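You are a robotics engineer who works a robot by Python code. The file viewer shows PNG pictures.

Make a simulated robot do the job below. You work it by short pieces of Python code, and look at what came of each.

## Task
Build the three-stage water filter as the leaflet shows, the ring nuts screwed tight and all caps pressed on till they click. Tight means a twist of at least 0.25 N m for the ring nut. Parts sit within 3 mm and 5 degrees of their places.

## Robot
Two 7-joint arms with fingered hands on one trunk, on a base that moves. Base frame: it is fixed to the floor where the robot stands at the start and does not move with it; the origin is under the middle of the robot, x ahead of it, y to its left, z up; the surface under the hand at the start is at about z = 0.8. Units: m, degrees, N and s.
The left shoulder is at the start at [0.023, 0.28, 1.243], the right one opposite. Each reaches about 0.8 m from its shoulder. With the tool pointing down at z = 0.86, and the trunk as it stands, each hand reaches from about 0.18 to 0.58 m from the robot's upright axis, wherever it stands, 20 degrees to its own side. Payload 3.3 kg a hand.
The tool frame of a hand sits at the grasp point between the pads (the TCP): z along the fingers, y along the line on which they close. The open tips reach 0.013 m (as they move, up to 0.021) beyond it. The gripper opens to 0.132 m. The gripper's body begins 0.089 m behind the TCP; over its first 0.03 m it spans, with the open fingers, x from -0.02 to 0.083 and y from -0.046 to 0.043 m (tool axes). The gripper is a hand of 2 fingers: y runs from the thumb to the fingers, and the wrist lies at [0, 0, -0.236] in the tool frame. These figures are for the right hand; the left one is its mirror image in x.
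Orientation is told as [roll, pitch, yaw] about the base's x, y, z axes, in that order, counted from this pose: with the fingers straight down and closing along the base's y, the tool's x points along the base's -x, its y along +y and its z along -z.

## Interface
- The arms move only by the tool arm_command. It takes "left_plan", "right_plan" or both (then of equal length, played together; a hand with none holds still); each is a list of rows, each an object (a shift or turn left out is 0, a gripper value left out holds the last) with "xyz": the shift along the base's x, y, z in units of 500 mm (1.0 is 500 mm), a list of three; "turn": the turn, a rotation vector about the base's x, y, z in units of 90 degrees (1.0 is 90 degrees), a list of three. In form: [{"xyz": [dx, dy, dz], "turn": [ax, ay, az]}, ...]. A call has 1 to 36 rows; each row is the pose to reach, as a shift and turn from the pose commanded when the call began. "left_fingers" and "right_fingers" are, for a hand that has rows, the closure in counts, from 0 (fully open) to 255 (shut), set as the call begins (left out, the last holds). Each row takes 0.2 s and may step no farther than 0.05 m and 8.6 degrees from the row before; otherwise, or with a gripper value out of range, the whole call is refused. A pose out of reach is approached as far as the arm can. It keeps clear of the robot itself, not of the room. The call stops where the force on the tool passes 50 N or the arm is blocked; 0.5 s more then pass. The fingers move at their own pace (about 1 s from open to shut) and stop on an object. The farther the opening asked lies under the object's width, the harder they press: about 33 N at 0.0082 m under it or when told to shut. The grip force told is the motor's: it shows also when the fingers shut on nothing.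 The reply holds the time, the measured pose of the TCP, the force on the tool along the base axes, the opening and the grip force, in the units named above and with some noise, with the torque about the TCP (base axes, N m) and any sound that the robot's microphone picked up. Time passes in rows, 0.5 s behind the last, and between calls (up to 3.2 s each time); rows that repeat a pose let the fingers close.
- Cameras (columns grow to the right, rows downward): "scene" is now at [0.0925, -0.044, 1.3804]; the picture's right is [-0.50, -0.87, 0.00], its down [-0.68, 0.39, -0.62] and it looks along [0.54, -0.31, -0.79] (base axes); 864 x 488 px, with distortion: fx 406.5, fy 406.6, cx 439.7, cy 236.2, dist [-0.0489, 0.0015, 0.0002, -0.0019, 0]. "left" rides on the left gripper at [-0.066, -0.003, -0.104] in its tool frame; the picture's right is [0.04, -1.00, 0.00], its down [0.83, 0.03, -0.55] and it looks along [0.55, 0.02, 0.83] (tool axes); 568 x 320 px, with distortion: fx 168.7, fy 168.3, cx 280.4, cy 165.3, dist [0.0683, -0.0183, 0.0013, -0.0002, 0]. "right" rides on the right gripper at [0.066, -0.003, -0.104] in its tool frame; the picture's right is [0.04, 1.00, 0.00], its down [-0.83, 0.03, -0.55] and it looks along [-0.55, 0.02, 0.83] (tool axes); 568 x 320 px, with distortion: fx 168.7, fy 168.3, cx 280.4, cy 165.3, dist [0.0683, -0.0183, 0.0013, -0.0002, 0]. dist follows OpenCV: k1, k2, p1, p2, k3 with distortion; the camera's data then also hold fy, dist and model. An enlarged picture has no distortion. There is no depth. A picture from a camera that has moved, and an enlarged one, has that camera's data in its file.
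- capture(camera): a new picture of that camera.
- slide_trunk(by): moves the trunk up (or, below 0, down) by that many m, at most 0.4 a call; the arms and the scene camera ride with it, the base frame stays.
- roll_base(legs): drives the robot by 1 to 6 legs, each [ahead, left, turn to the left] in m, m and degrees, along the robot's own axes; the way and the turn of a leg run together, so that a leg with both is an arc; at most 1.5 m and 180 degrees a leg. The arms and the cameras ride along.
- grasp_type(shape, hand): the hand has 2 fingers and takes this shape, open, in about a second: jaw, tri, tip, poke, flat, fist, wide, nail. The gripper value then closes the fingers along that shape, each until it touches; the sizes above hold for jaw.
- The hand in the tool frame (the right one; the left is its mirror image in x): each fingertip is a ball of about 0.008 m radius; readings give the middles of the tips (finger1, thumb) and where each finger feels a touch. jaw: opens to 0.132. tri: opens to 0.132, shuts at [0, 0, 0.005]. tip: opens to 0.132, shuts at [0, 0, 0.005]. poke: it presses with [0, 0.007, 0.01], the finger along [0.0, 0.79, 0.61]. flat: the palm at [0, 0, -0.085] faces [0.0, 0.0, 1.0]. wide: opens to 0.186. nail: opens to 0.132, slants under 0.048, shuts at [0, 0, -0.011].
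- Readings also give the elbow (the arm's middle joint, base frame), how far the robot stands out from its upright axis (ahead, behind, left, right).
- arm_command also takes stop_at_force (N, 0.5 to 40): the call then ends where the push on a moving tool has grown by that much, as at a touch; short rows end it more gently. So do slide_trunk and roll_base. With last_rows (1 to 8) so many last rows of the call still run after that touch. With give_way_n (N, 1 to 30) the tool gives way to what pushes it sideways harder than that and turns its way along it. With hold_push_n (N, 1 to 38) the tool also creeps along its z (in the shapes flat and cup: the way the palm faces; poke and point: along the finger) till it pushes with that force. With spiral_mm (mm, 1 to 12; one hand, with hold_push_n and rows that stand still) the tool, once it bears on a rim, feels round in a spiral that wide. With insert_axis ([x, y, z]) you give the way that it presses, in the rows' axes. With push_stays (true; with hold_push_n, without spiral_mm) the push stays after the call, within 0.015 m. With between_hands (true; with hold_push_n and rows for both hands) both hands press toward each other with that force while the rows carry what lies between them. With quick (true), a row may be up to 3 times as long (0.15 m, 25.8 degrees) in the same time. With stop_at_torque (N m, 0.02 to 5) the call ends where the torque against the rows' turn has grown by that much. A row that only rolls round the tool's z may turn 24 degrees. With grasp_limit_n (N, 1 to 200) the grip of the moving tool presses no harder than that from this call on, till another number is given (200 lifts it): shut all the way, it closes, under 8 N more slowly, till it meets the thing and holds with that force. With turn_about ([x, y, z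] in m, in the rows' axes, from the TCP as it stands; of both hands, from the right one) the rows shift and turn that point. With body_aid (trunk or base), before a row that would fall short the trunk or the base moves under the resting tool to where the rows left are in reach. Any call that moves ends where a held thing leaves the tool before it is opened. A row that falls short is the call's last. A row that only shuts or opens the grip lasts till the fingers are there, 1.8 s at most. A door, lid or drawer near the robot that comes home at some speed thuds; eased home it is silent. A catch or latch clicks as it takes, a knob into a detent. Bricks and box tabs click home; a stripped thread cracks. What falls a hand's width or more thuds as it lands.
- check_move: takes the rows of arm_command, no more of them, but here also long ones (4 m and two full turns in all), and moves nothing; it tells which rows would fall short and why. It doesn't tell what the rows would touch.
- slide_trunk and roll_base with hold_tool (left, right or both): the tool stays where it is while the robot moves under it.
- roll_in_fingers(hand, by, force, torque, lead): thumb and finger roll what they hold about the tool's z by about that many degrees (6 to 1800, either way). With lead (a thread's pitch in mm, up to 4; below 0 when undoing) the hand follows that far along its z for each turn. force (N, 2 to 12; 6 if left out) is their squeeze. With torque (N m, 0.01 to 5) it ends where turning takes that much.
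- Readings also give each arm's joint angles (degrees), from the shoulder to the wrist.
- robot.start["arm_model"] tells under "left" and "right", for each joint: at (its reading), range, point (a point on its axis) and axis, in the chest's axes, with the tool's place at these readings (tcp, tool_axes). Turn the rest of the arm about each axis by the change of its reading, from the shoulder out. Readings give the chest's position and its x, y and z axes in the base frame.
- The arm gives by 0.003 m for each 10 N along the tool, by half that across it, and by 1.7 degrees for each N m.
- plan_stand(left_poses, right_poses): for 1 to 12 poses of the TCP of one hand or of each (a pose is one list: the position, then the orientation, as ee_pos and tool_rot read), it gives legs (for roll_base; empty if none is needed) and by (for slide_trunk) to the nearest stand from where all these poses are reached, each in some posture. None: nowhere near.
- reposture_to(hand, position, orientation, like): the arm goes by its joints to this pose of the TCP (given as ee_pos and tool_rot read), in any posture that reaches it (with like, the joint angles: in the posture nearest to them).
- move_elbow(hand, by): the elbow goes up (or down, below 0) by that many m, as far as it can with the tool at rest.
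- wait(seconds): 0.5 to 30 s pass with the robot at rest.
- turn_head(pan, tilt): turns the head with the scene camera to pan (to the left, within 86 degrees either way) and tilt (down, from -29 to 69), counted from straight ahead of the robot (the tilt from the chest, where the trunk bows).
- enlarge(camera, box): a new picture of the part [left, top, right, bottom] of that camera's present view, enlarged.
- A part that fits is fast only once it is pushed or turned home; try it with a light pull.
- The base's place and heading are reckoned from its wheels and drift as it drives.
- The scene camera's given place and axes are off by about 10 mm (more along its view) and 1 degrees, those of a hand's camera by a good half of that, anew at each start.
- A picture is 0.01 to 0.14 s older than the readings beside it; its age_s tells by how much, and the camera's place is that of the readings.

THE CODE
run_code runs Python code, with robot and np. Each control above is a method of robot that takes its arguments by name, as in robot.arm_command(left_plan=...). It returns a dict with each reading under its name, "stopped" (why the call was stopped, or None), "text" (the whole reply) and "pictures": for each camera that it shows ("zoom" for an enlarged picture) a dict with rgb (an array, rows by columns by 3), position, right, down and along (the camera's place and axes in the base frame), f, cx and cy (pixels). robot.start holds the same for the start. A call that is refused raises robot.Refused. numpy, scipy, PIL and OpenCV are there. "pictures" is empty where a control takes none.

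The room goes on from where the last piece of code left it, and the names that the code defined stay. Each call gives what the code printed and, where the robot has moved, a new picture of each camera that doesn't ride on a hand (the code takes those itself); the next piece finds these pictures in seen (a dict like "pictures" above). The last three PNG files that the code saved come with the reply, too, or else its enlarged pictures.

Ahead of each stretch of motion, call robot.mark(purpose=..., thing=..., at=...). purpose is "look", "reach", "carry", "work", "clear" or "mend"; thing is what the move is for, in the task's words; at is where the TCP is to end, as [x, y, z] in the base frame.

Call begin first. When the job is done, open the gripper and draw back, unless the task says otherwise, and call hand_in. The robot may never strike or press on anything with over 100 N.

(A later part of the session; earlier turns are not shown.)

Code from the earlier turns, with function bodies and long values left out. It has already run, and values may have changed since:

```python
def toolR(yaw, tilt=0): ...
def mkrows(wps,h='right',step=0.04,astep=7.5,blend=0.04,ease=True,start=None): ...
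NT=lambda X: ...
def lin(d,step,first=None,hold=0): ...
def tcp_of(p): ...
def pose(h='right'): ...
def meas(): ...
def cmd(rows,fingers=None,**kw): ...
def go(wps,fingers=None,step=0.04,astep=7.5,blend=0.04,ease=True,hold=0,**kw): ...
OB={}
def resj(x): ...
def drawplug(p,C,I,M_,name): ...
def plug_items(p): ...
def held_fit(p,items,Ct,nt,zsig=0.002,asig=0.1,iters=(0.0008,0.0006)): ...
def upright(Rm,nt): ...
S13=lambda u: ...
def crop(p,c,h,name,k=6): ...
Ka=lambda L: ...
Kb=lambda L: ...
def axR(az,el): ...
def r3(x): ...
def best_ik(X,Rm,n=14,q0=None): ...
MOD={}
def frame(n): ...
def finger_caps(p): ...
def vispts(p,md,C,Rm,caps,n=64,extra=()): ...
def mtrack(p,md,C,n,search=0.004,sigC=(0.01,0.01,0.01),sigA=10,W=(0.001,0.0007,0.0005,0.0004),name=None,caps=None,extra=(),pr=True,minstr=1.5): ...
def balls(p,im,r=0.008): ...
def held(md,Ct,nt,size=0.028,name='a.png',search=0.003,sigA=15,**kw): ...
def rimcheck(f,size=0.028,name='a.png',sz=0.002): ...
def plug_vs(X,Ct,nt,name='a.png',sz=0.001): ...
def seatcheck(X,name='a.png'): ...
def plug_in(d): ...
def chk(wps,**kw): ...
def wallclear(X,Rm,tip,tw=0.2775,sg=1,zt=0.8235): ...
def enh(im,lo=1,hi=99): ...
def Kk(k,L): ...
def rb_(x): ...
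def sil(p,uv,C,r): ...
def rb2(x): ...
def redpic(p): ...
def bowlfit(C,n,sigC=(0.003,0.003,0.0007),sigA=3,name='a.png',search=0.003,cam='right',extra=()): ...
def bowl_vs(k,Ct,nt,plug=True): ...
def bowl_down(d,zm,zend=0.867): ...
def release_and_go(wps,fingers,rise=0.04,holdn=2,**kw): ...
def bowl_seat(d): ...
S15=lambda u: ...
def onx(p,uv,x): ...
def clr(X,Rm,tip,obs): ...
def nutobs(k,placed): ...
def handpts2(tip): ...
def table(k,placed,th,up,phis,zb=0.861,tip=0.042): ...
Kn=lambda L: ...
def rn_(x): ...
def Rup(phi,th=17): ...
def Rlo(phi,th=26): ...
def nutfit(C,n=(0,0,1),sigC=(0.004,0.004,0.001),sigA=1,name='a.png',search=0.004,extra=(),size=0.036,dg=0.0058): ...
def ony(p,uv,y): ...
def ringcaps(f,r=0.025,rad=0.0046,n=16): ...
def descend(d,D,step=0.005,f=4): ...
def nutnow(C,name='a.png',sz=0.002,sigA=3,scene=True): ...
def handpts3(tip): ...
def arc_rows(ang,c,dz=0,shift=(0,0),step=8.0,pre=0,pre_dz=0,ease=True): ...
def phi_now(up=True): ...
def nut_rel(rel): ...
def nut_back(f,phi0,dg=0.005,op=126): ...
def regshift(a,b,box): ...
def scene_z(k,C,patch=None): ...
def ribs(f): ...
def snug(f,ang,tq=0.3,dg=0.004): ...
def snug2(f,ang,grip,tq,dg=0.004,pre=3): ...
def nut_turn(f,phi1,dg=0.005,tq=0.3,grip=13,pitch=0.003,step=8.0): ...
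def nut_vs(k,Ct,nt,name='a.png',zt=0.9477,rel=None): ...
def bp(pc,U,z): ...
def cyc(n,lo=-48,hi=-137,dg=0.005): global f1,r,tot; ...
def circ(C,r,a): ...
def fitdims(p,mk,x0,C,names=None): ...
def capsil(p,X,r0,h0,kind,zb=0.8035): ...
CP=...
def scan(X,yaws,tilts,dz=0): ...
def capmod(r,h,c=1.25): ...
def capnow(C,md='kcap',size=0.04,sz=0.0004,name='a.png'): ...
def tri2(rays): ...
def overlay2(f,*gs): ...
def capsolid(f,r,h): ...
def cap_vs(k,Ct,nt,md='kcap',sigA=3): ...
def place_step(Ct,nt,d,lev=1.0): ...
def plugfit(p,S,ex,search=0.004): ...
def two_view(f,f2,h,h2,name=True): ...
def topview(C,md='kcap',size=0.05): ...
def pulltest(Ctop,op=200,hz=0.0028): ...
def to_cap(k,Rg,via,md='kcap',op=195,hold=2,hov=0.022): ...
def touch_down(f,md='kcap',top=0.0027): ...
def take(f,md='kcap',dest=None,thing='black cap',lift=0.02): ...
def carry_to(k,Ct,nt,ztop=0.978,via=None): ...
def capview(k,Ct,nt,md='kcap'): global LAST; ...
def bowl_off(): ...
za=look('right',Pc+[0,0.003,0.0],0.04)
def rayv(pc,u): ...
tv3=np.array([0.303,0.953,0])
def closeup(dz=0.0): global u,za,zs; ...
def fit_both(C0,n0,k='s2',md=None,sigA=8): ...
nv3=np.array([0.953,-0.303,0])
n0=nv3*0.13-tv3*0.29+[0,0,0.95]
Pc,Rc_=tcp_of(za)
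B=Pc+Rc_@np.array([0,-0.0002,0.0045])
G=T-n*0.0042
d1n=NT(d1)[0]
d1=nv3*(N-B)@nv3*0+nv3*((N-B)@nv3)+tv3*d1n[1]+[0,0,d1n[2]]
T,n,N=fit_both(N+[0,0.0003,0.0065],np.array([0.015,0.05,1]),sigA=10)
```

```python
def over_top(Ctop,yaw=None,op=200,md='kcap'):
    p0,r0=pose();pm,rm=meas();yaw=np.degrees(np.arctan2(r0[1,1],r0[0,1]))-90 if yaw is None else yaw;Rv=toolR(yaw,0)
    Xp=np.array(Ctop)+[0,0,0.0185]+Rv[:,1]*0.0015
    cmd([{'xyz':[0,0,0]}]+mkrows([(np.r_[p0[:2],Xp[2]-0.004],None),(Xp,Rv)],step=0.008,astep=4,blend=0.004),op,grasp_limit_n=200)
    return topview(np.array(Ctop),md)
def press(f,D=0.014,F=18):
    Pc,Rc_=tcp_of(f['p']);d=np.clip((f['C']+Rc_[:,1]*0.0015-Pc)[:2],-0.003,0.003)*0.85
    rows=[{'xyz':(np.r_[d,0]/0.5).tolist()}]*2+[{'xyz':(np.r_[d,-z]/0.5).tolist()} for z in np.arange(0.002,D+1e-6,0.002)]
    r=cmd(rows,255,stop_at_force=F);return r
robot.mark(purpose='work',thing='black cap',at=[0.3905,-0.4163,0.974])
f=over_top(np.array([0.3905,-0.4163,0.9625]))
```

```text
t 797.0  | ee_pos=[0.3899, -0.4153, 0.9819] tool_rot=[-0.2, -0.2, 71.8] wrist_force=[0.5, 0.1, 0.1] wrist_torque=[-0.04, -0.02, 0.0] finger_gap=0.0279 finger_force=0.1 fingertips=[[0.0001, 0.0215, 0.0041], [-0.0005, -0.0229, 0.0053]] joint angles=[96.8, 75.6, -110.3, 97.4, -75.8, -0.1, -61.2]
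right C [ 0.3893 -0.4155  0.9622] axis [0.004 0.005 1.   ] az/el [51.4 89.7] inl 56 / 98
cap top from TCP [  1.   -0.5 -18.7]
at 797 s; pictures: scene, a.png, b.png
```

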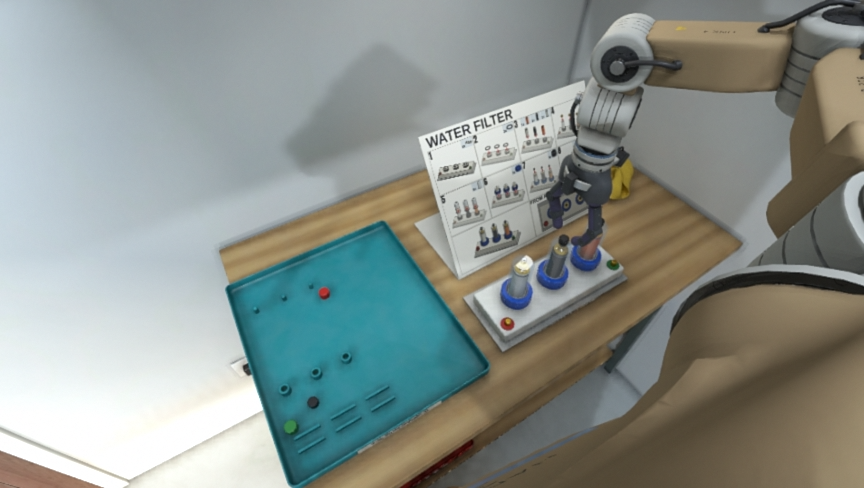

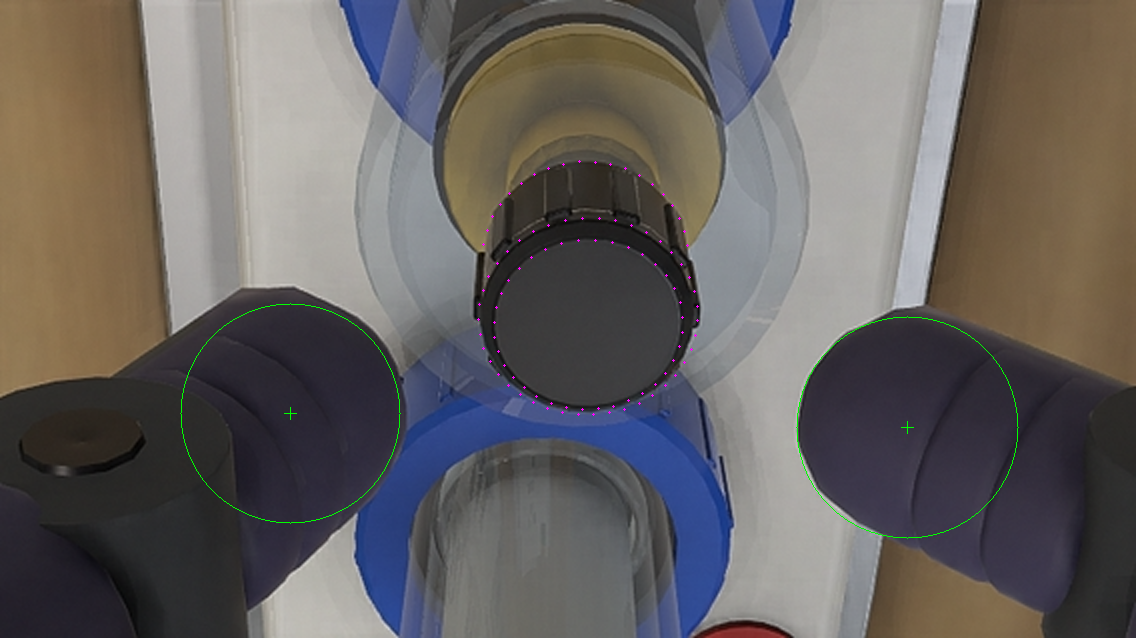

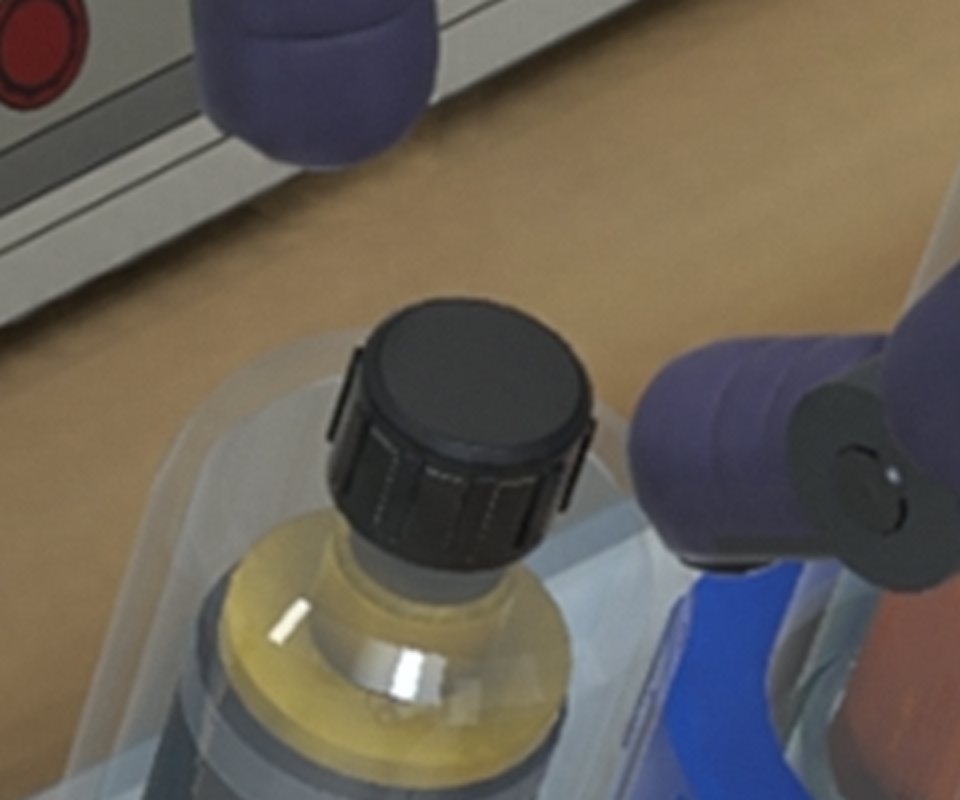

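```python
Cc=f['C'].copy();r=press(f,0.016);print(r.get('heard'))
f=topview(Cc-[0,0,0.002])
```

```text
t 800.3 STOP:stopped in row 10 (right hand): the force on the tool changed by as much as was asked; the commanded pose now  | ee_pos=[0.3901, -0.4161, 0.975] tool_rot=[-0.2, -0.2, 71.8] wrist_force=[0.9, -1.5, 3.1] wrist_torque=[-0.04, 0.01, 0.02] finger_gap=0.0001 finger_force=33.1 fingertips=[[0.0004, 0.0059, 0.0047], [-0.0001, -0.0041, 0.0029]] joint angles=[95.4, 75.2, -110.3, 96.5, -74.4, -0.3, -61.8]
   extra {'heard': 'snap'}
snap
right C [ 0.3908 -0.4157  0.9601] axis [-0.013  0.012  1.   ] az/el [138.1  89. ] inl 29 / 37
cap top from TCP [  0.1   0.9 -14.7]
at 800 s; pictures: scene, a.png, b.png
```

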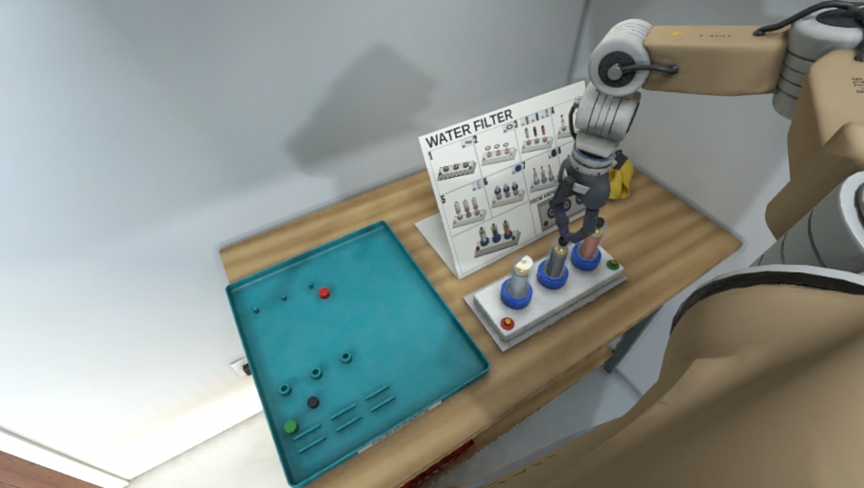

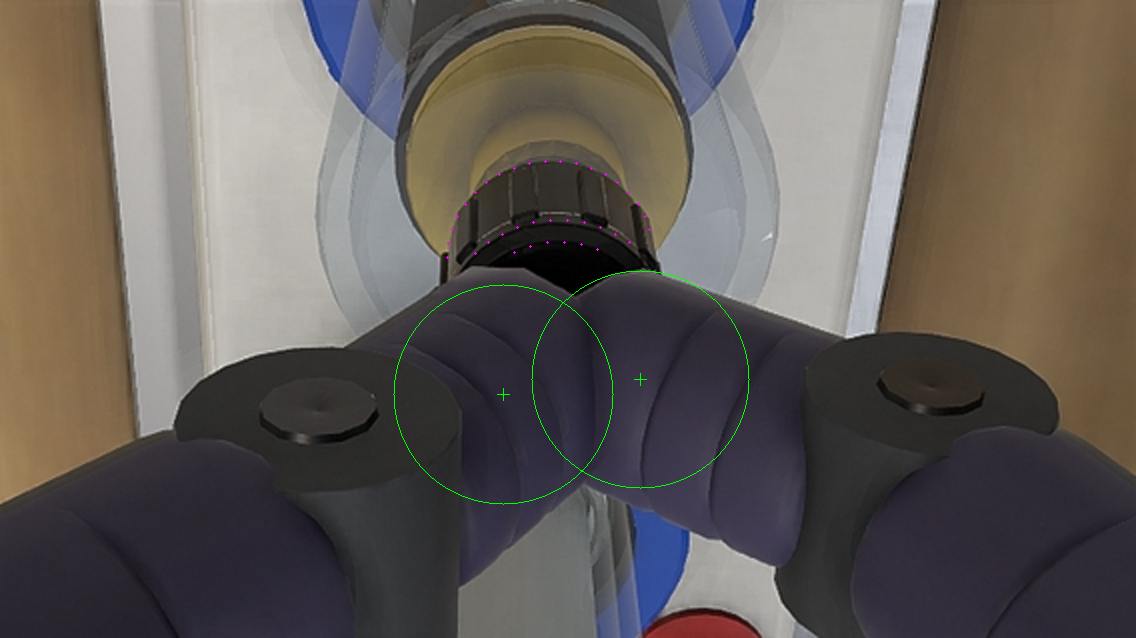

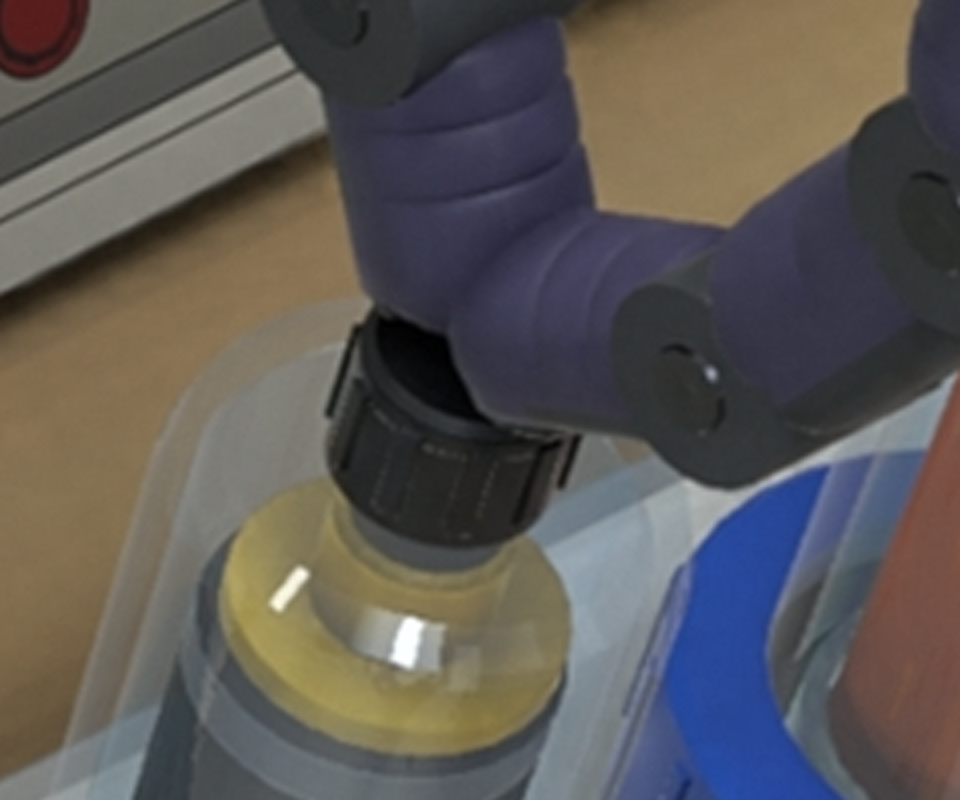

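```python
C2=np.array([0.3905,-0.4162,0.9603]);r=pulltest(C2,hz=0.002)
f=topview(C2)
```

```text
t 801.7  | ee_pos=[0.3888, -0.4152, 0.9597] tool_rot=[0.0, -0.2, 71.8] wrist_force=[-0.2, -0.4, -0.1] wrist_torque=[0.02, 0.03, 0.0] finger_gap=0.0282 finger_force=0.1 fingertips=[[-0.0006, 0.0225, 0.0049], [0.0003, -0.0234, 0.0037]] joint angles=[93.0, 74.7, -110.8, 95.7, -71.8, -0.9, -62.0]
t 803.9  | ee_pos=[0.3911, -0.4131, 0.9655] tool_rot=[-0.2, -0.4, 71.9] wrist_force=[1.7, -0.6, 9.9] mean force=[1.18, -0.1, 5.02] wrist_torque=[-0.02, -0.01, -0.02] finger_gap=0.0118 finger_force=5.1 fingertips=[[0.0001, 0.0097, 0.0026], [-0.0001, -0.0084, 0.0019]] joint angles=[93.6, 74.7, -110.5, 95.9, -72.4, -0.7, -61.9]
t 805.0  | ee_pos=[0.3914, -0.4143, 0.9665] tool_rot=[-0.3, -0.2, 71.9] wrist_force=[1.7, 3.2, 5.9] wrist_torque=[0.01, -0.07, 0.01] finger_gap=0.0101 finger_force=5.0 fingertips=[[0.0001, 0.0097, 0.0026], [-0.0001, -0.0084, 0.0019]] touch=[[0.0022, 0.008, 0.0083], [0.0001, -0.0062, 0.0062]] joint angles=[93.8, 74.9, -110.3, 96.0, -72.7, -0.6, -62.0]
pull None [1.7, 3.2, 5.9] rose 0.0011 None
right C [ 0.3897 -0.4155  0.9603] axis [0.01  0.011 1.   ] az/el [49.3 89.2] inl 36 / 36
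cap top from TCP [-0.7 -1.1 -6.9]
at 805 s; pictures: scene, a.png, b.png
```

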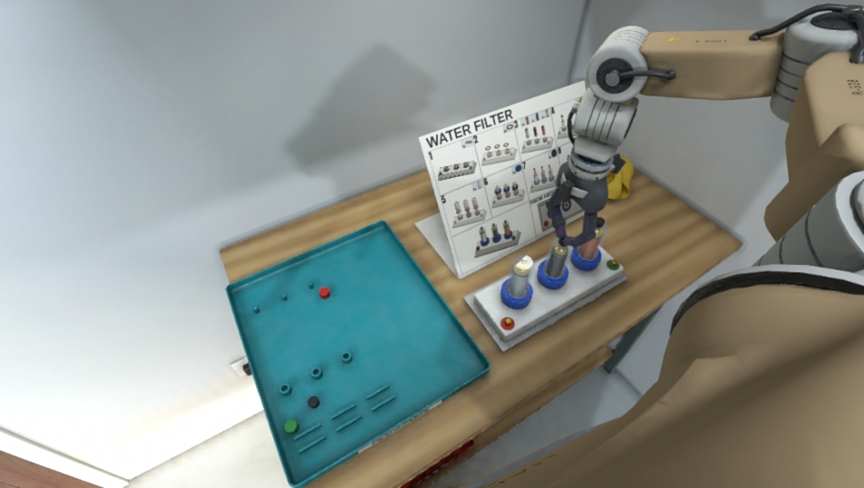

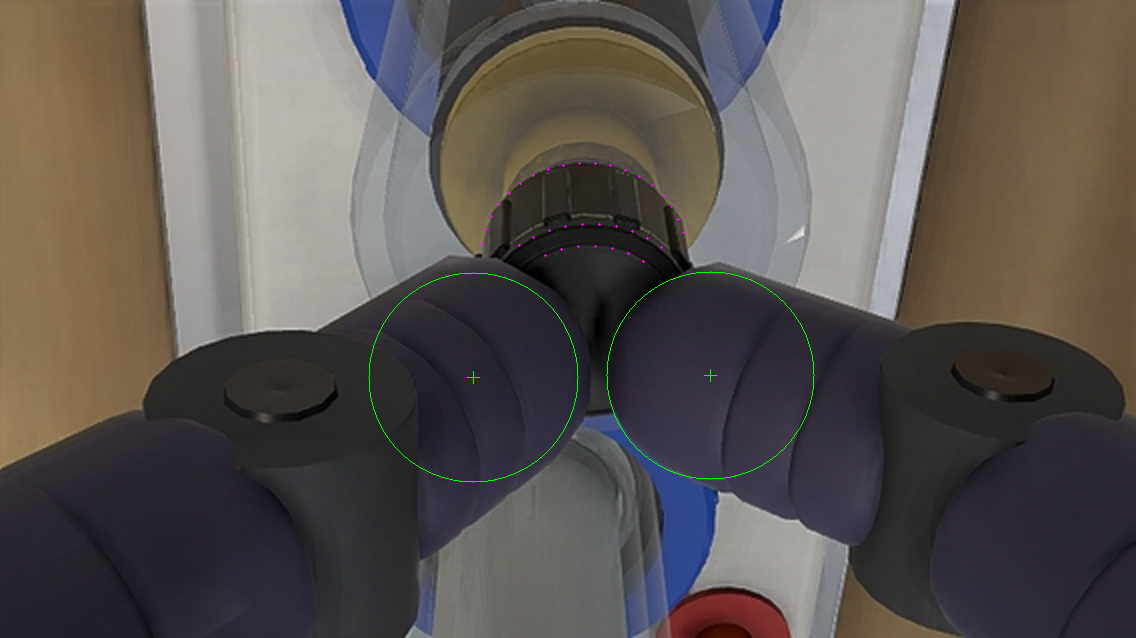

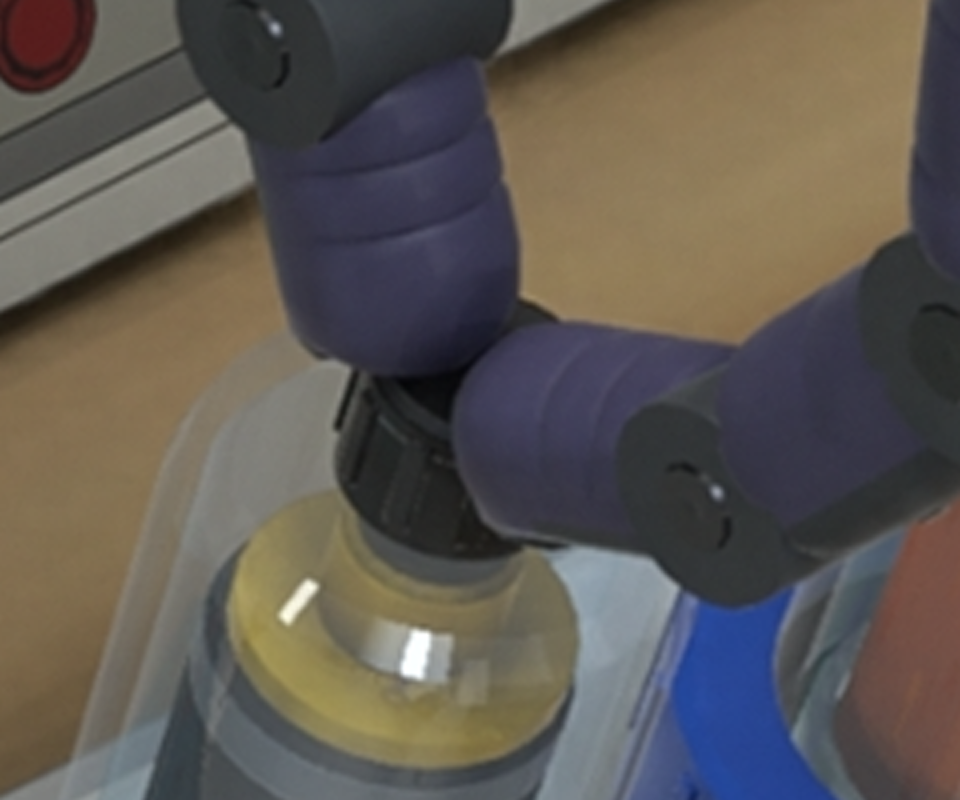

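```python
r=cmd([{'xyz':[0,0,0]}]*2,205,grasp_limit_n=200)
f=capnow(np.array([0.3903,-0.416,0.9603]),sz=0.0006)
```

```text
t 807.0  | ee_pos=[0.3916, -0.4143, 0.9667] tool_rot=[-0.2, -0.3, 71.9] wrist_force=[-0.2, -0.1, -0.7] mean force=[-0.35, 0.2, 0.94] wrist_torque=[0.02, 0.04, 0.0] finger_gap=0.0253 finger_force=0.0 fingertips=[[0.0003, 0.0198, 0.0055], [-0.0003, -0.022, 0.0051]] joint angles=[93.9, 74.8, -110.2, 96.2, -72.9, -0.7, -61.7]
right C [ 0.3897 -0.4153  0.96  ] axis [0.001 0.003 1.   ] az/el [67.6 89.8] inl 75 / 98
cap top from ball centre [-1.2 -0.9 -2.4] across/along closing [-1.2  0.9]
at 807 s; pictures: scene, a.png
```

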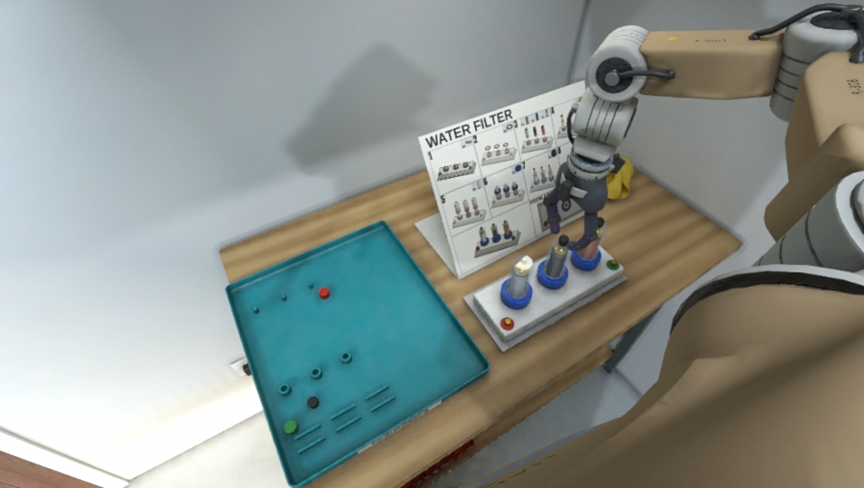

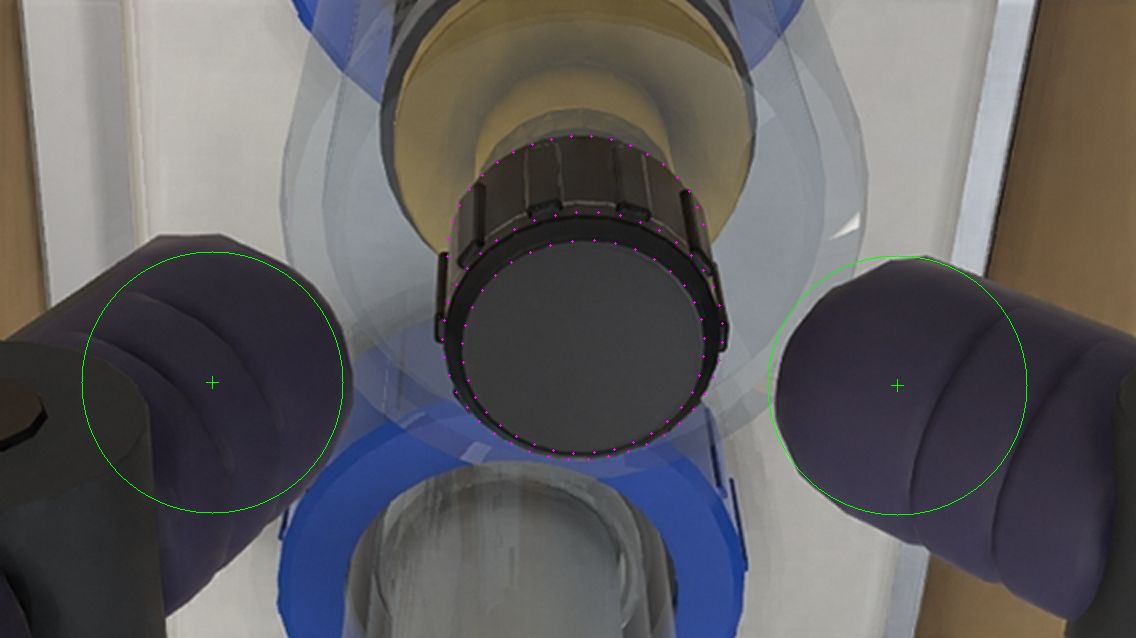

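```python
def pull2(f,depth=0.0027):
    d=np.r_[f['rel'][:2]*0.8,f['rel'][2]-depth]
    cmd(lin(d,0.004),stop_at_force=5)
    cmd([{'xyz':[0,0,0]}]*3,255,grasp_limit_n=7);z0=meas()[0][2]
    r=cmd(lin([0,0,0.003],0.001,hold=1),stop_at_force=3.5);print('pull',r['stopped'] and r['stopped'][:60],r['right_wrist_force'],'rose',round(meas()[0][2]-z0,4),r.get('heard'));return r
r=pull2(f);f=topview(f['C'])
```

```text
t 808.1  | ee_pos=[0.3887, -0.4154, 0.9585] tool_rot=[0.1, 0.1, 71.8] wrist_force=[0.3, -0.3, 1.0] wrist_torque=[-0.03, -0.03, -0.01] finger_gap=0.0253 finger_force=0.0 fingertips=[[0.0003, 0.0198, 0.0055], [-0.0003, -0.022, 0.0051]] joint angles=[92.6, 74.6, -110.6, 95.5, -71.7, -1.2, -62.1]
t 810.4  | ee_pos=[0.3901, -0.4143, 0.9609] tool_rot=[0.0, 0.0, 71.9] wrist_force=[1.2, -0.5, 11.8] mean force=[0.82, -0.35, 5.68] wrist_torque=[0.03, -0.15, 0.05] finger_gap=0.0131 finger_force=6.9 fingertips=[[-0.0007, 0.0107, 0.0031], [0.0, -0.0128, 0.0037]] touch=[[-0.0004, 0.0085, 0.0035], [0.0005, -0.01, 0.0023]] joint angles=[92.8, 74.6, -110.5, 95.6, -71.9, -1.1, -62.1]
t 813.6 STOP:stopped in row 4 (right hand): the force on the tool changed by as much as was asked; the commanded pose now l | ee_pos=[0.3896, -0.4166, 0.9679] tool_rot=[-0.1, 0.0, 71.9] wrist_force=[1.5, -0.9, 10.1] wrist_torque=[0.01, -0.08, -0.03] finger_gap=0.0089 finger_force=7.2 fingertips=[[-0.0005, 0.0081, 0.0029], [-0.0001, -0.0089, 0.0026]] touch=[[0.0011, 0.0071, 0.0084], [0.0006, -0.0076, 0.0066]] joint angles=[93.7, 75.0, -109.9, 96.1, -73.3, -0.9, -62.0]
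pull stopped in row 4 (right hand): the force on the tool changed [1.5, -0.9, 10.1] rose 0.0059 None
right C [ 0.3904 -0.4155  0.96  ] axis [0.01  0.012 1.   ] az/el [50.2 89.1] inl 26 / 28
cap top from TCP [ 1.3  0.3 -7.7]
at 814 s; pictures: scene, a.png, b.png
```

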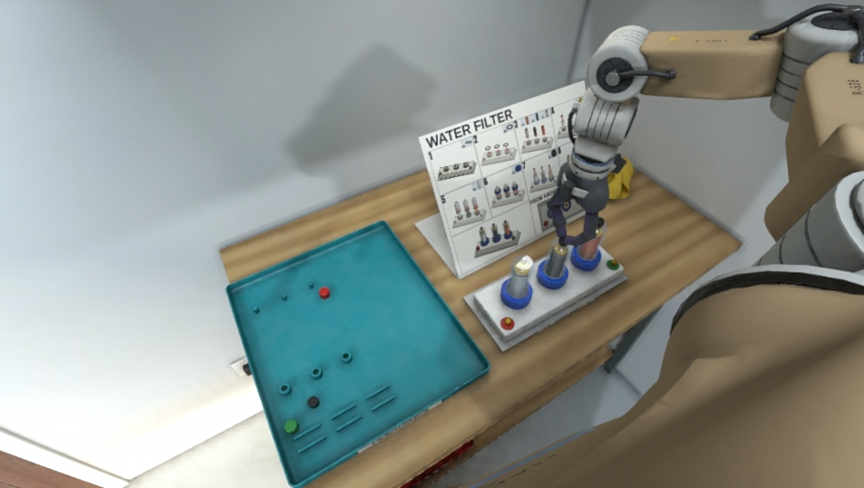

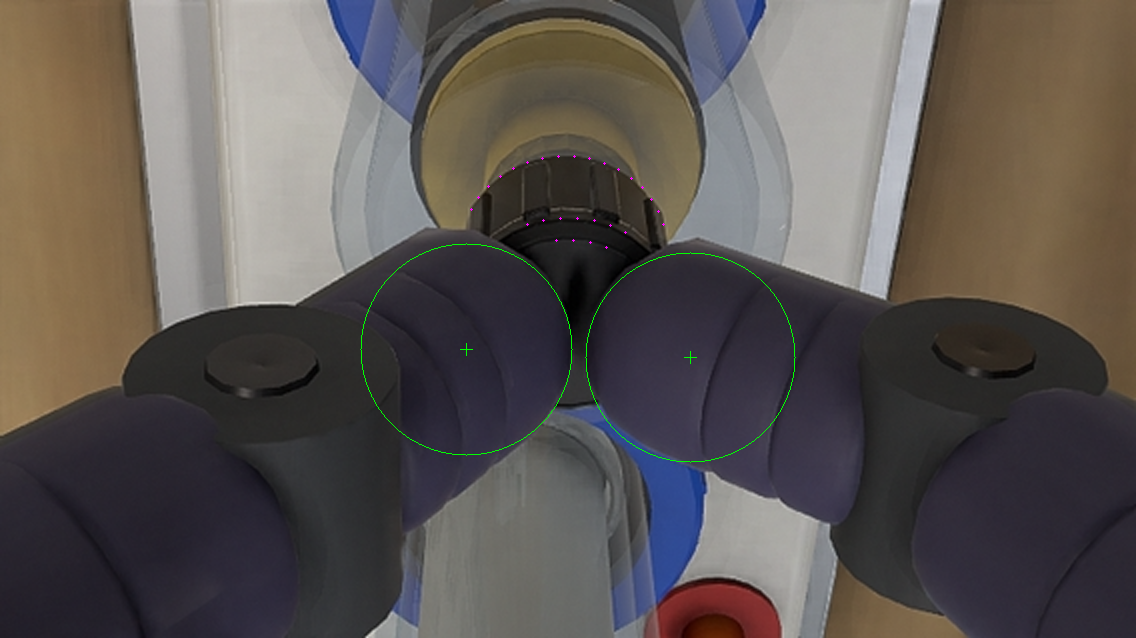

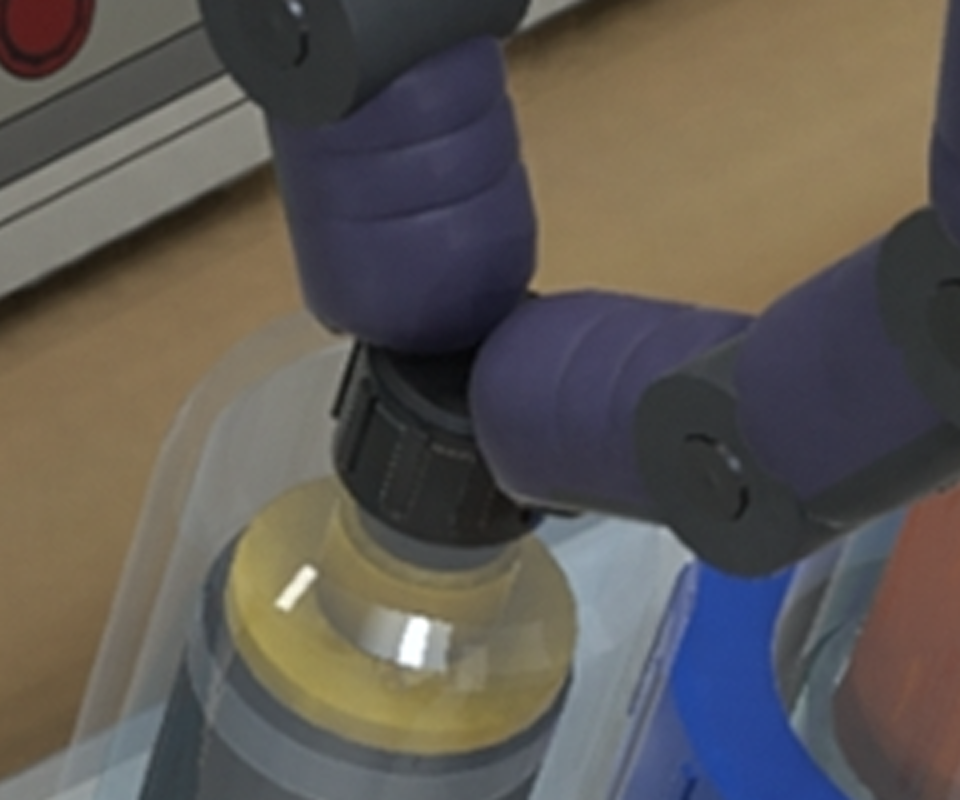

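```python
OB['s2'][2]=0.961;Rg=toolR(72,8);p0,r0=pose();print(p0,meas()[0])
f=to_cap('kcap1',Rg,[(np.r_[p0[:2],1.0],None),(np.r_[0.47,-0.2,1.0],Rg),(np.r_[CP['kcap1'][:2]-[0.004,0.01],0.885],Rg)],op=198)
```

```text
[ 0.3893 -0.4162  0.9678] [ 0.3893 -0.4162  0.9678]
every row is in reach (0.0184, 'p2')
0 [ 0.389 -0.416  0.987] [ 106   74 -122   97  -73    2  -61] 0.0 m 11 shelf 0.192
6 [ 0.467 -0.207  0.997] [ 103   49 -119  113  -62    3  -20] 0.0 m 22 shelf 0.182
12 [ 0.546 -0.006  0.904] [  84    7 -114   80  -57   -1   -9] 0.0 m 27 shelf 0.216
15 [0.564 0.041 0.84 ] [  70   -7 -108   50  -58   -3  -24] 0.0 m 16 shelf 0.28
t 820.2  | ee_pos=[0.5618, 0.0379, 0.8369] tool_rot=[-0.3, -8.1, 72.1] wrist_force=[-0.9, -1.2, 0.2] wrist_torque=[0.0, 0.0, -0.01] finger_gap=0.0303 finger_force=0.1 fingertips=[[0.0008, 0.023, 0.0048], [-0.0001, -0.0224, 0.0051]] joint angles=[70.8, -4.8, -110.3, 55.8, -56.2, -3.6, -21.0]
right C [0.5623 0.0422 0.8162] axis [-0.  0.  1.] az/el [104.9  90. ] inl 52 / 99
cap top from ball centre [  1.5   3.7 -17.2] across/along closing [ 4.  -0.2]
at 820 s; pictures: scene, a.png
```

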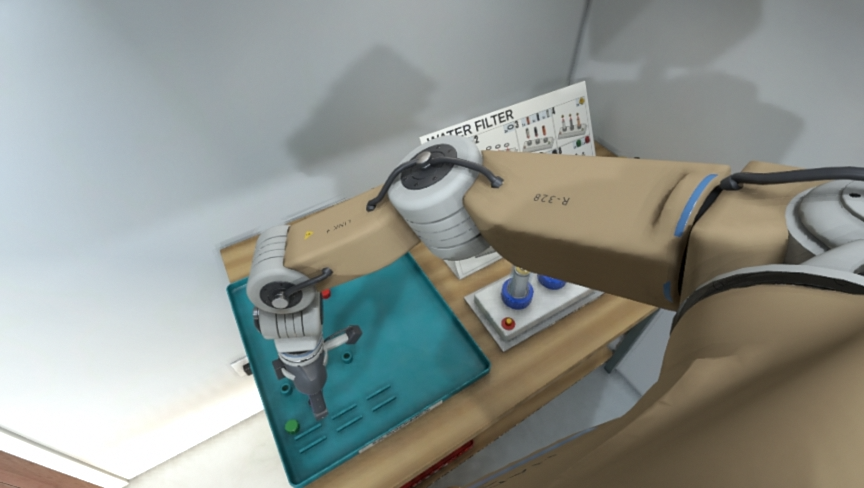

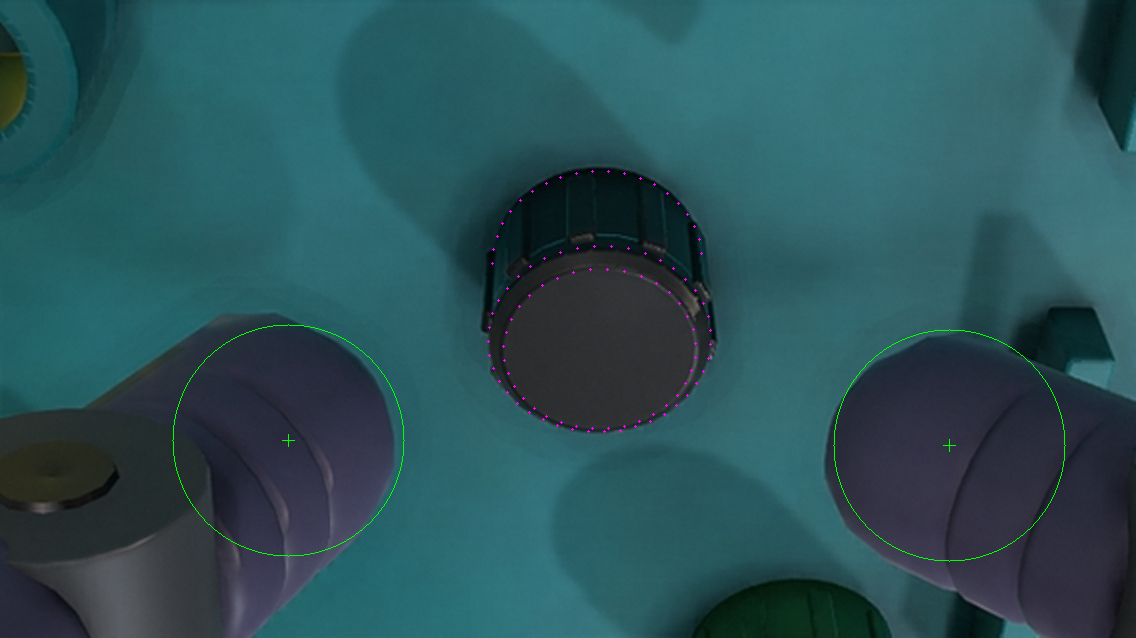

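```python
f=touch_down(f)
```

```text
t 821.9 STOP:stopped in row 6 (right hand): the force on the tool changed by as much as was asked; the commanded pose now l | ee_pos=[0.5642, 0.0435, 0.8185] tool_rot=[-0.3, -8.0, 72.1] wrist_force=[0.7, 0.6, 0.4] wrist_torque=[0.0, 0.0, 0.02] finger_gap=0.0308 finger_force=0.0 fingertips=[[0.0008, 0.023, 0.0048], [-0.0001, -0.0224, 0.0051]] joint angles=[68.3, -8.3, -112.3, 48.1, -54.1, -1.3, -23.9]
right C [0.562  0.0411 0.817 ] axis [-0.001  0.001  1.   ] az/el [114.   89.9] inl 67 / 99
cap top from ball centre [-1.6 -2.5  2.2] across/along closing [-2.9  0.8]
at 822 s; pictures: scene, a.png
```

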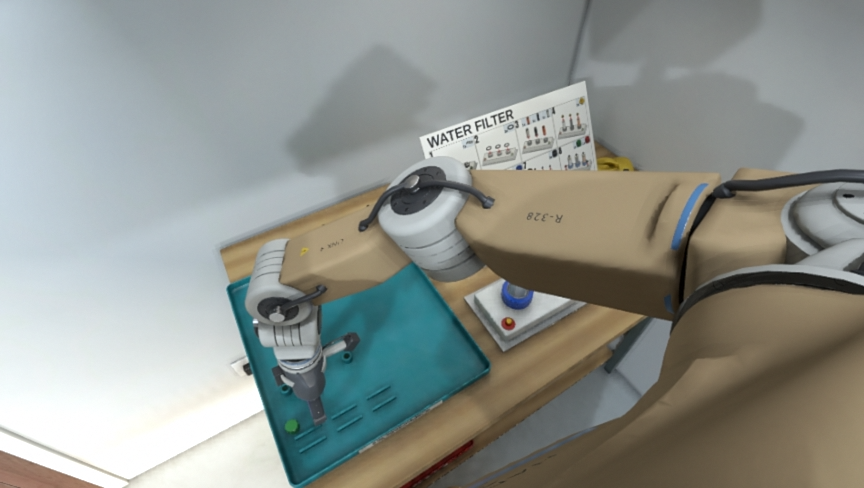

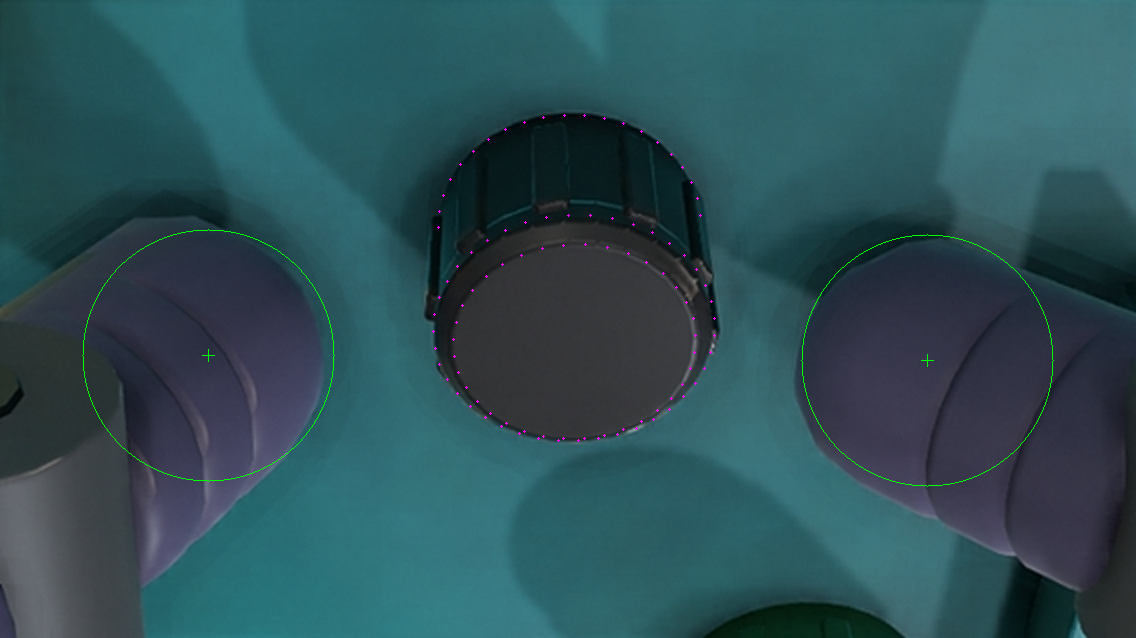

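```python
s=f['rel'][:2]*0.75
r=cmd([{'xyz':(np.r_[s*0.5,0.0008]/0.5).tolist()},{'xyz':(np.r_[s,0.0006]/0.5).tolist()},{'xyz':(np.r_[s,-0.0003]/0.5).tolist()}],stop_at_force=4)
f=capnow(f['C'],sz=0.001)
```

```text
t 822.8  | ee_pos=[0.5642, 0.0421, 0.8178] tool_rot=[-0.3, -8.1, 72.1] wrist_force=[-0.1, 0.4, 1.3] wrist_torque=[0.01, 0.04, 0.01] finger_gap=0.0308 finger_force=0.0 fingertips=[[0.0008, 0.023, 0.0048], [-0.0001, -0.0224, 0.0051]] touch=[[0.0053, 0.0224, 0.0143], None] joint angles=[68.2, -7.9, -112.2, 48.4, -54.0, -1.4, -23.9]
right C [0.562  0.0402 0.8171] axis [-0.001  0.001  1.   ] az/el [109.3  89.9] inl 63 / 99
cap top from ball centre [-1.3 -1.5  2.6] across/along closing [-1.9  0.7]
at 823 s; pictures: scene, a.png
```

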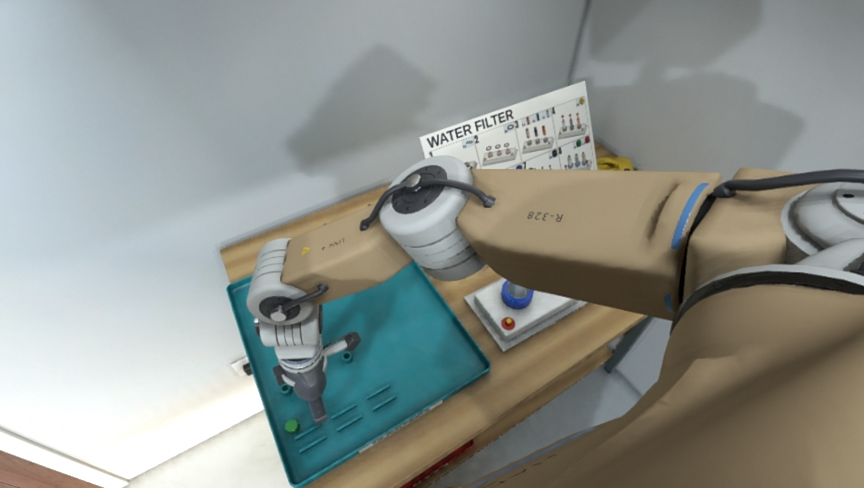

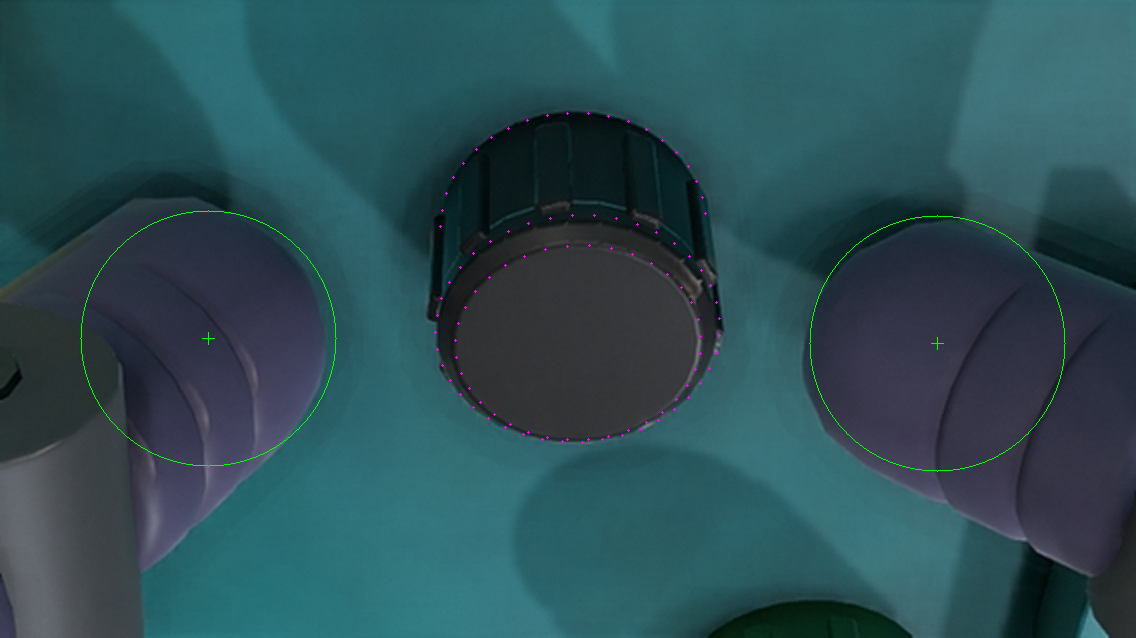

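```python
s=f['rel'][:2]*0.6
r=cmd([{'xyz':(np.r_[s*0.3,0.0015]/0.5).tolist()},{'xyz':(np.r_[s,0.0015]/0.5).tolist()},{'xyz':(np.r_[s,0.0003]/0.5).tolist()}],stop_at_force=4)
f=capnow(f['C'],sz=0.001)
```

```text
t 823.8  | ee_pos=[0.5627, 0.0413, 0.8183] tool_rot=[-0.2, -8.1, 72.1] wrist_force=[-0.1, 0.1, 3.0] wrist_torque=[-0.01, 0.08, 0.01] finger_gap=0.029 finger_force=0.0 fingertips=[[0.0005, 0.0222, 0.0045], [-0.0001, -0.0224, 0.0051]] touch=[[0.005, 0.0214, 0.0143], None] joint angles=[68.3, -7.5, -112.1, 49.1, -54.1, -1.7, -23.8]
right C [0.5619 0.0401 0.8167] axis [-0.001  0.001  1.   ] az/el [114.8  89.9] inl 62 / 99
cap top from ball centre [-0.5 -0.5  2.6] across/along closing [-0.6  0.3]
at 824 s; pictures: scene, a.png
```

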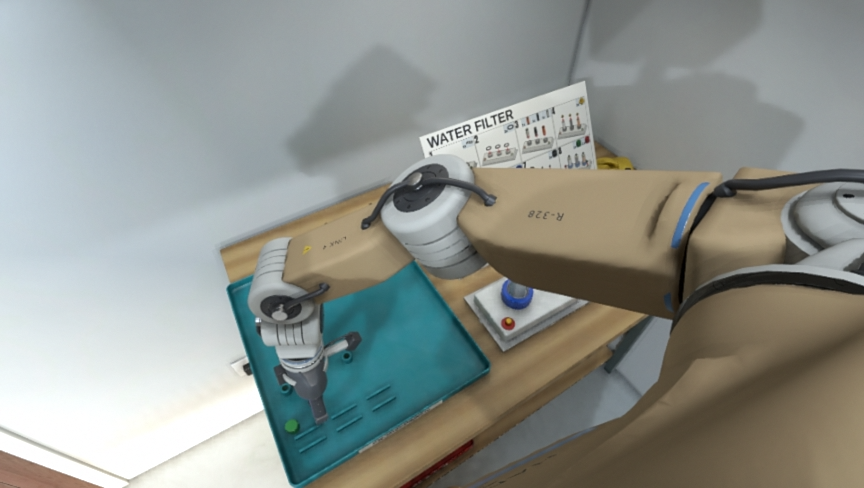

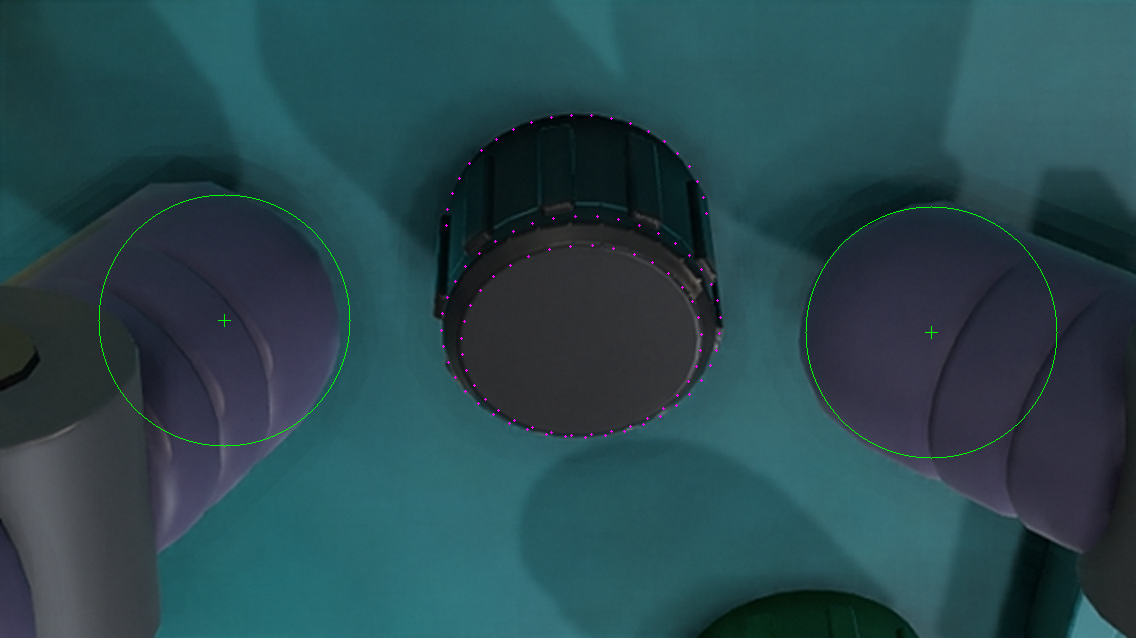

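```python
def take(f,md='kcap',dest=None,thing='black cap',lift=0.02,dz=0.0,gain=0.4):
    s=np.r_[np.clip(f['rel'][:2],-0.0015,0.0015)*gain,dz];rows=[{'xyz':(s/0.5).tolist()}]*5
    cmd(rows,255,grasp_limit_n=7);g=capnow(f['C'],md,sz=0.001,name='b.png')
    robot.mark(purpose='carry',thing=thing,at=list(dest))
    go([(pose()[0]+[0,0,lift],None)],step=0.008)
    return g,held(MOD[md],np.array([0,0,0.001]),g['nt'],size=0.04,minstr=1.0,sigA=5)
g,fh=take(f,dest=[0.42,-0.333,0.962],dz=0.0004)
```

```text
t 825.8  | ee_pos=[0.5629, 0.0408, 0.818] tool_rot=[-0.3, -8.0, 72.1] wrist_force=[0.1, -0.4, 1.6] mean force=[0.16, -0.39, 1.37] wrist_torque=[-0.01, 0.01, 0.0] finger_gap=0.0132 finger_force=3.1 fingertips=[[0.0003, 0.0153, 0.0053], [0.0, -0.0145, 0.004]] touch=[[0.0006, 0.01, 0.008], [-0.0001, -0.0083, 0.0039]] joint angles=[68.3, -7.5, -112.1, 49.1, -54.1, -1.8, -23.8]
right C [0.5619 0.0405 0.8168] axis [-0.001 -0.     1.   ] az/el [-143.3   90. ] inl 41 / 65
cap top from ball centre [-0.6  0.4  3.1] across/along closing [0.2 0.7]
t 827.1  | ee_pos=[0.5624, 0.0395, 0.8381] tool_rot=[-0.3, -8.1, 72.1] wrist_force=[-1.1, 0.3, -0.6] wrist_torque=[-0.01, 0.01, 0.0] finger_gap=0.0131 finger_force=3.4 fingertips=[[0.0003, 0.0153, 0.0053], [0.0001, -0.0144, 0.0038]] touch=[[-0.0012, 0.0088, 0.0045], [-0.0001, -0.0079, 0.0041]] joint angles=[70.9, -5.4, -110.0, 54.8, -56.6, -3.2, -21.4]
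right C [0.5627 0.0432 0.8374] axis [-0.019  0.014  1.   ] az/el [143.4  88.6] inl 46 / 65
in tool [-0.7  0.7  2.1] [-0.147  0.018 -0.989]
at 827 s; pictures: scene, b.png, a.png
```

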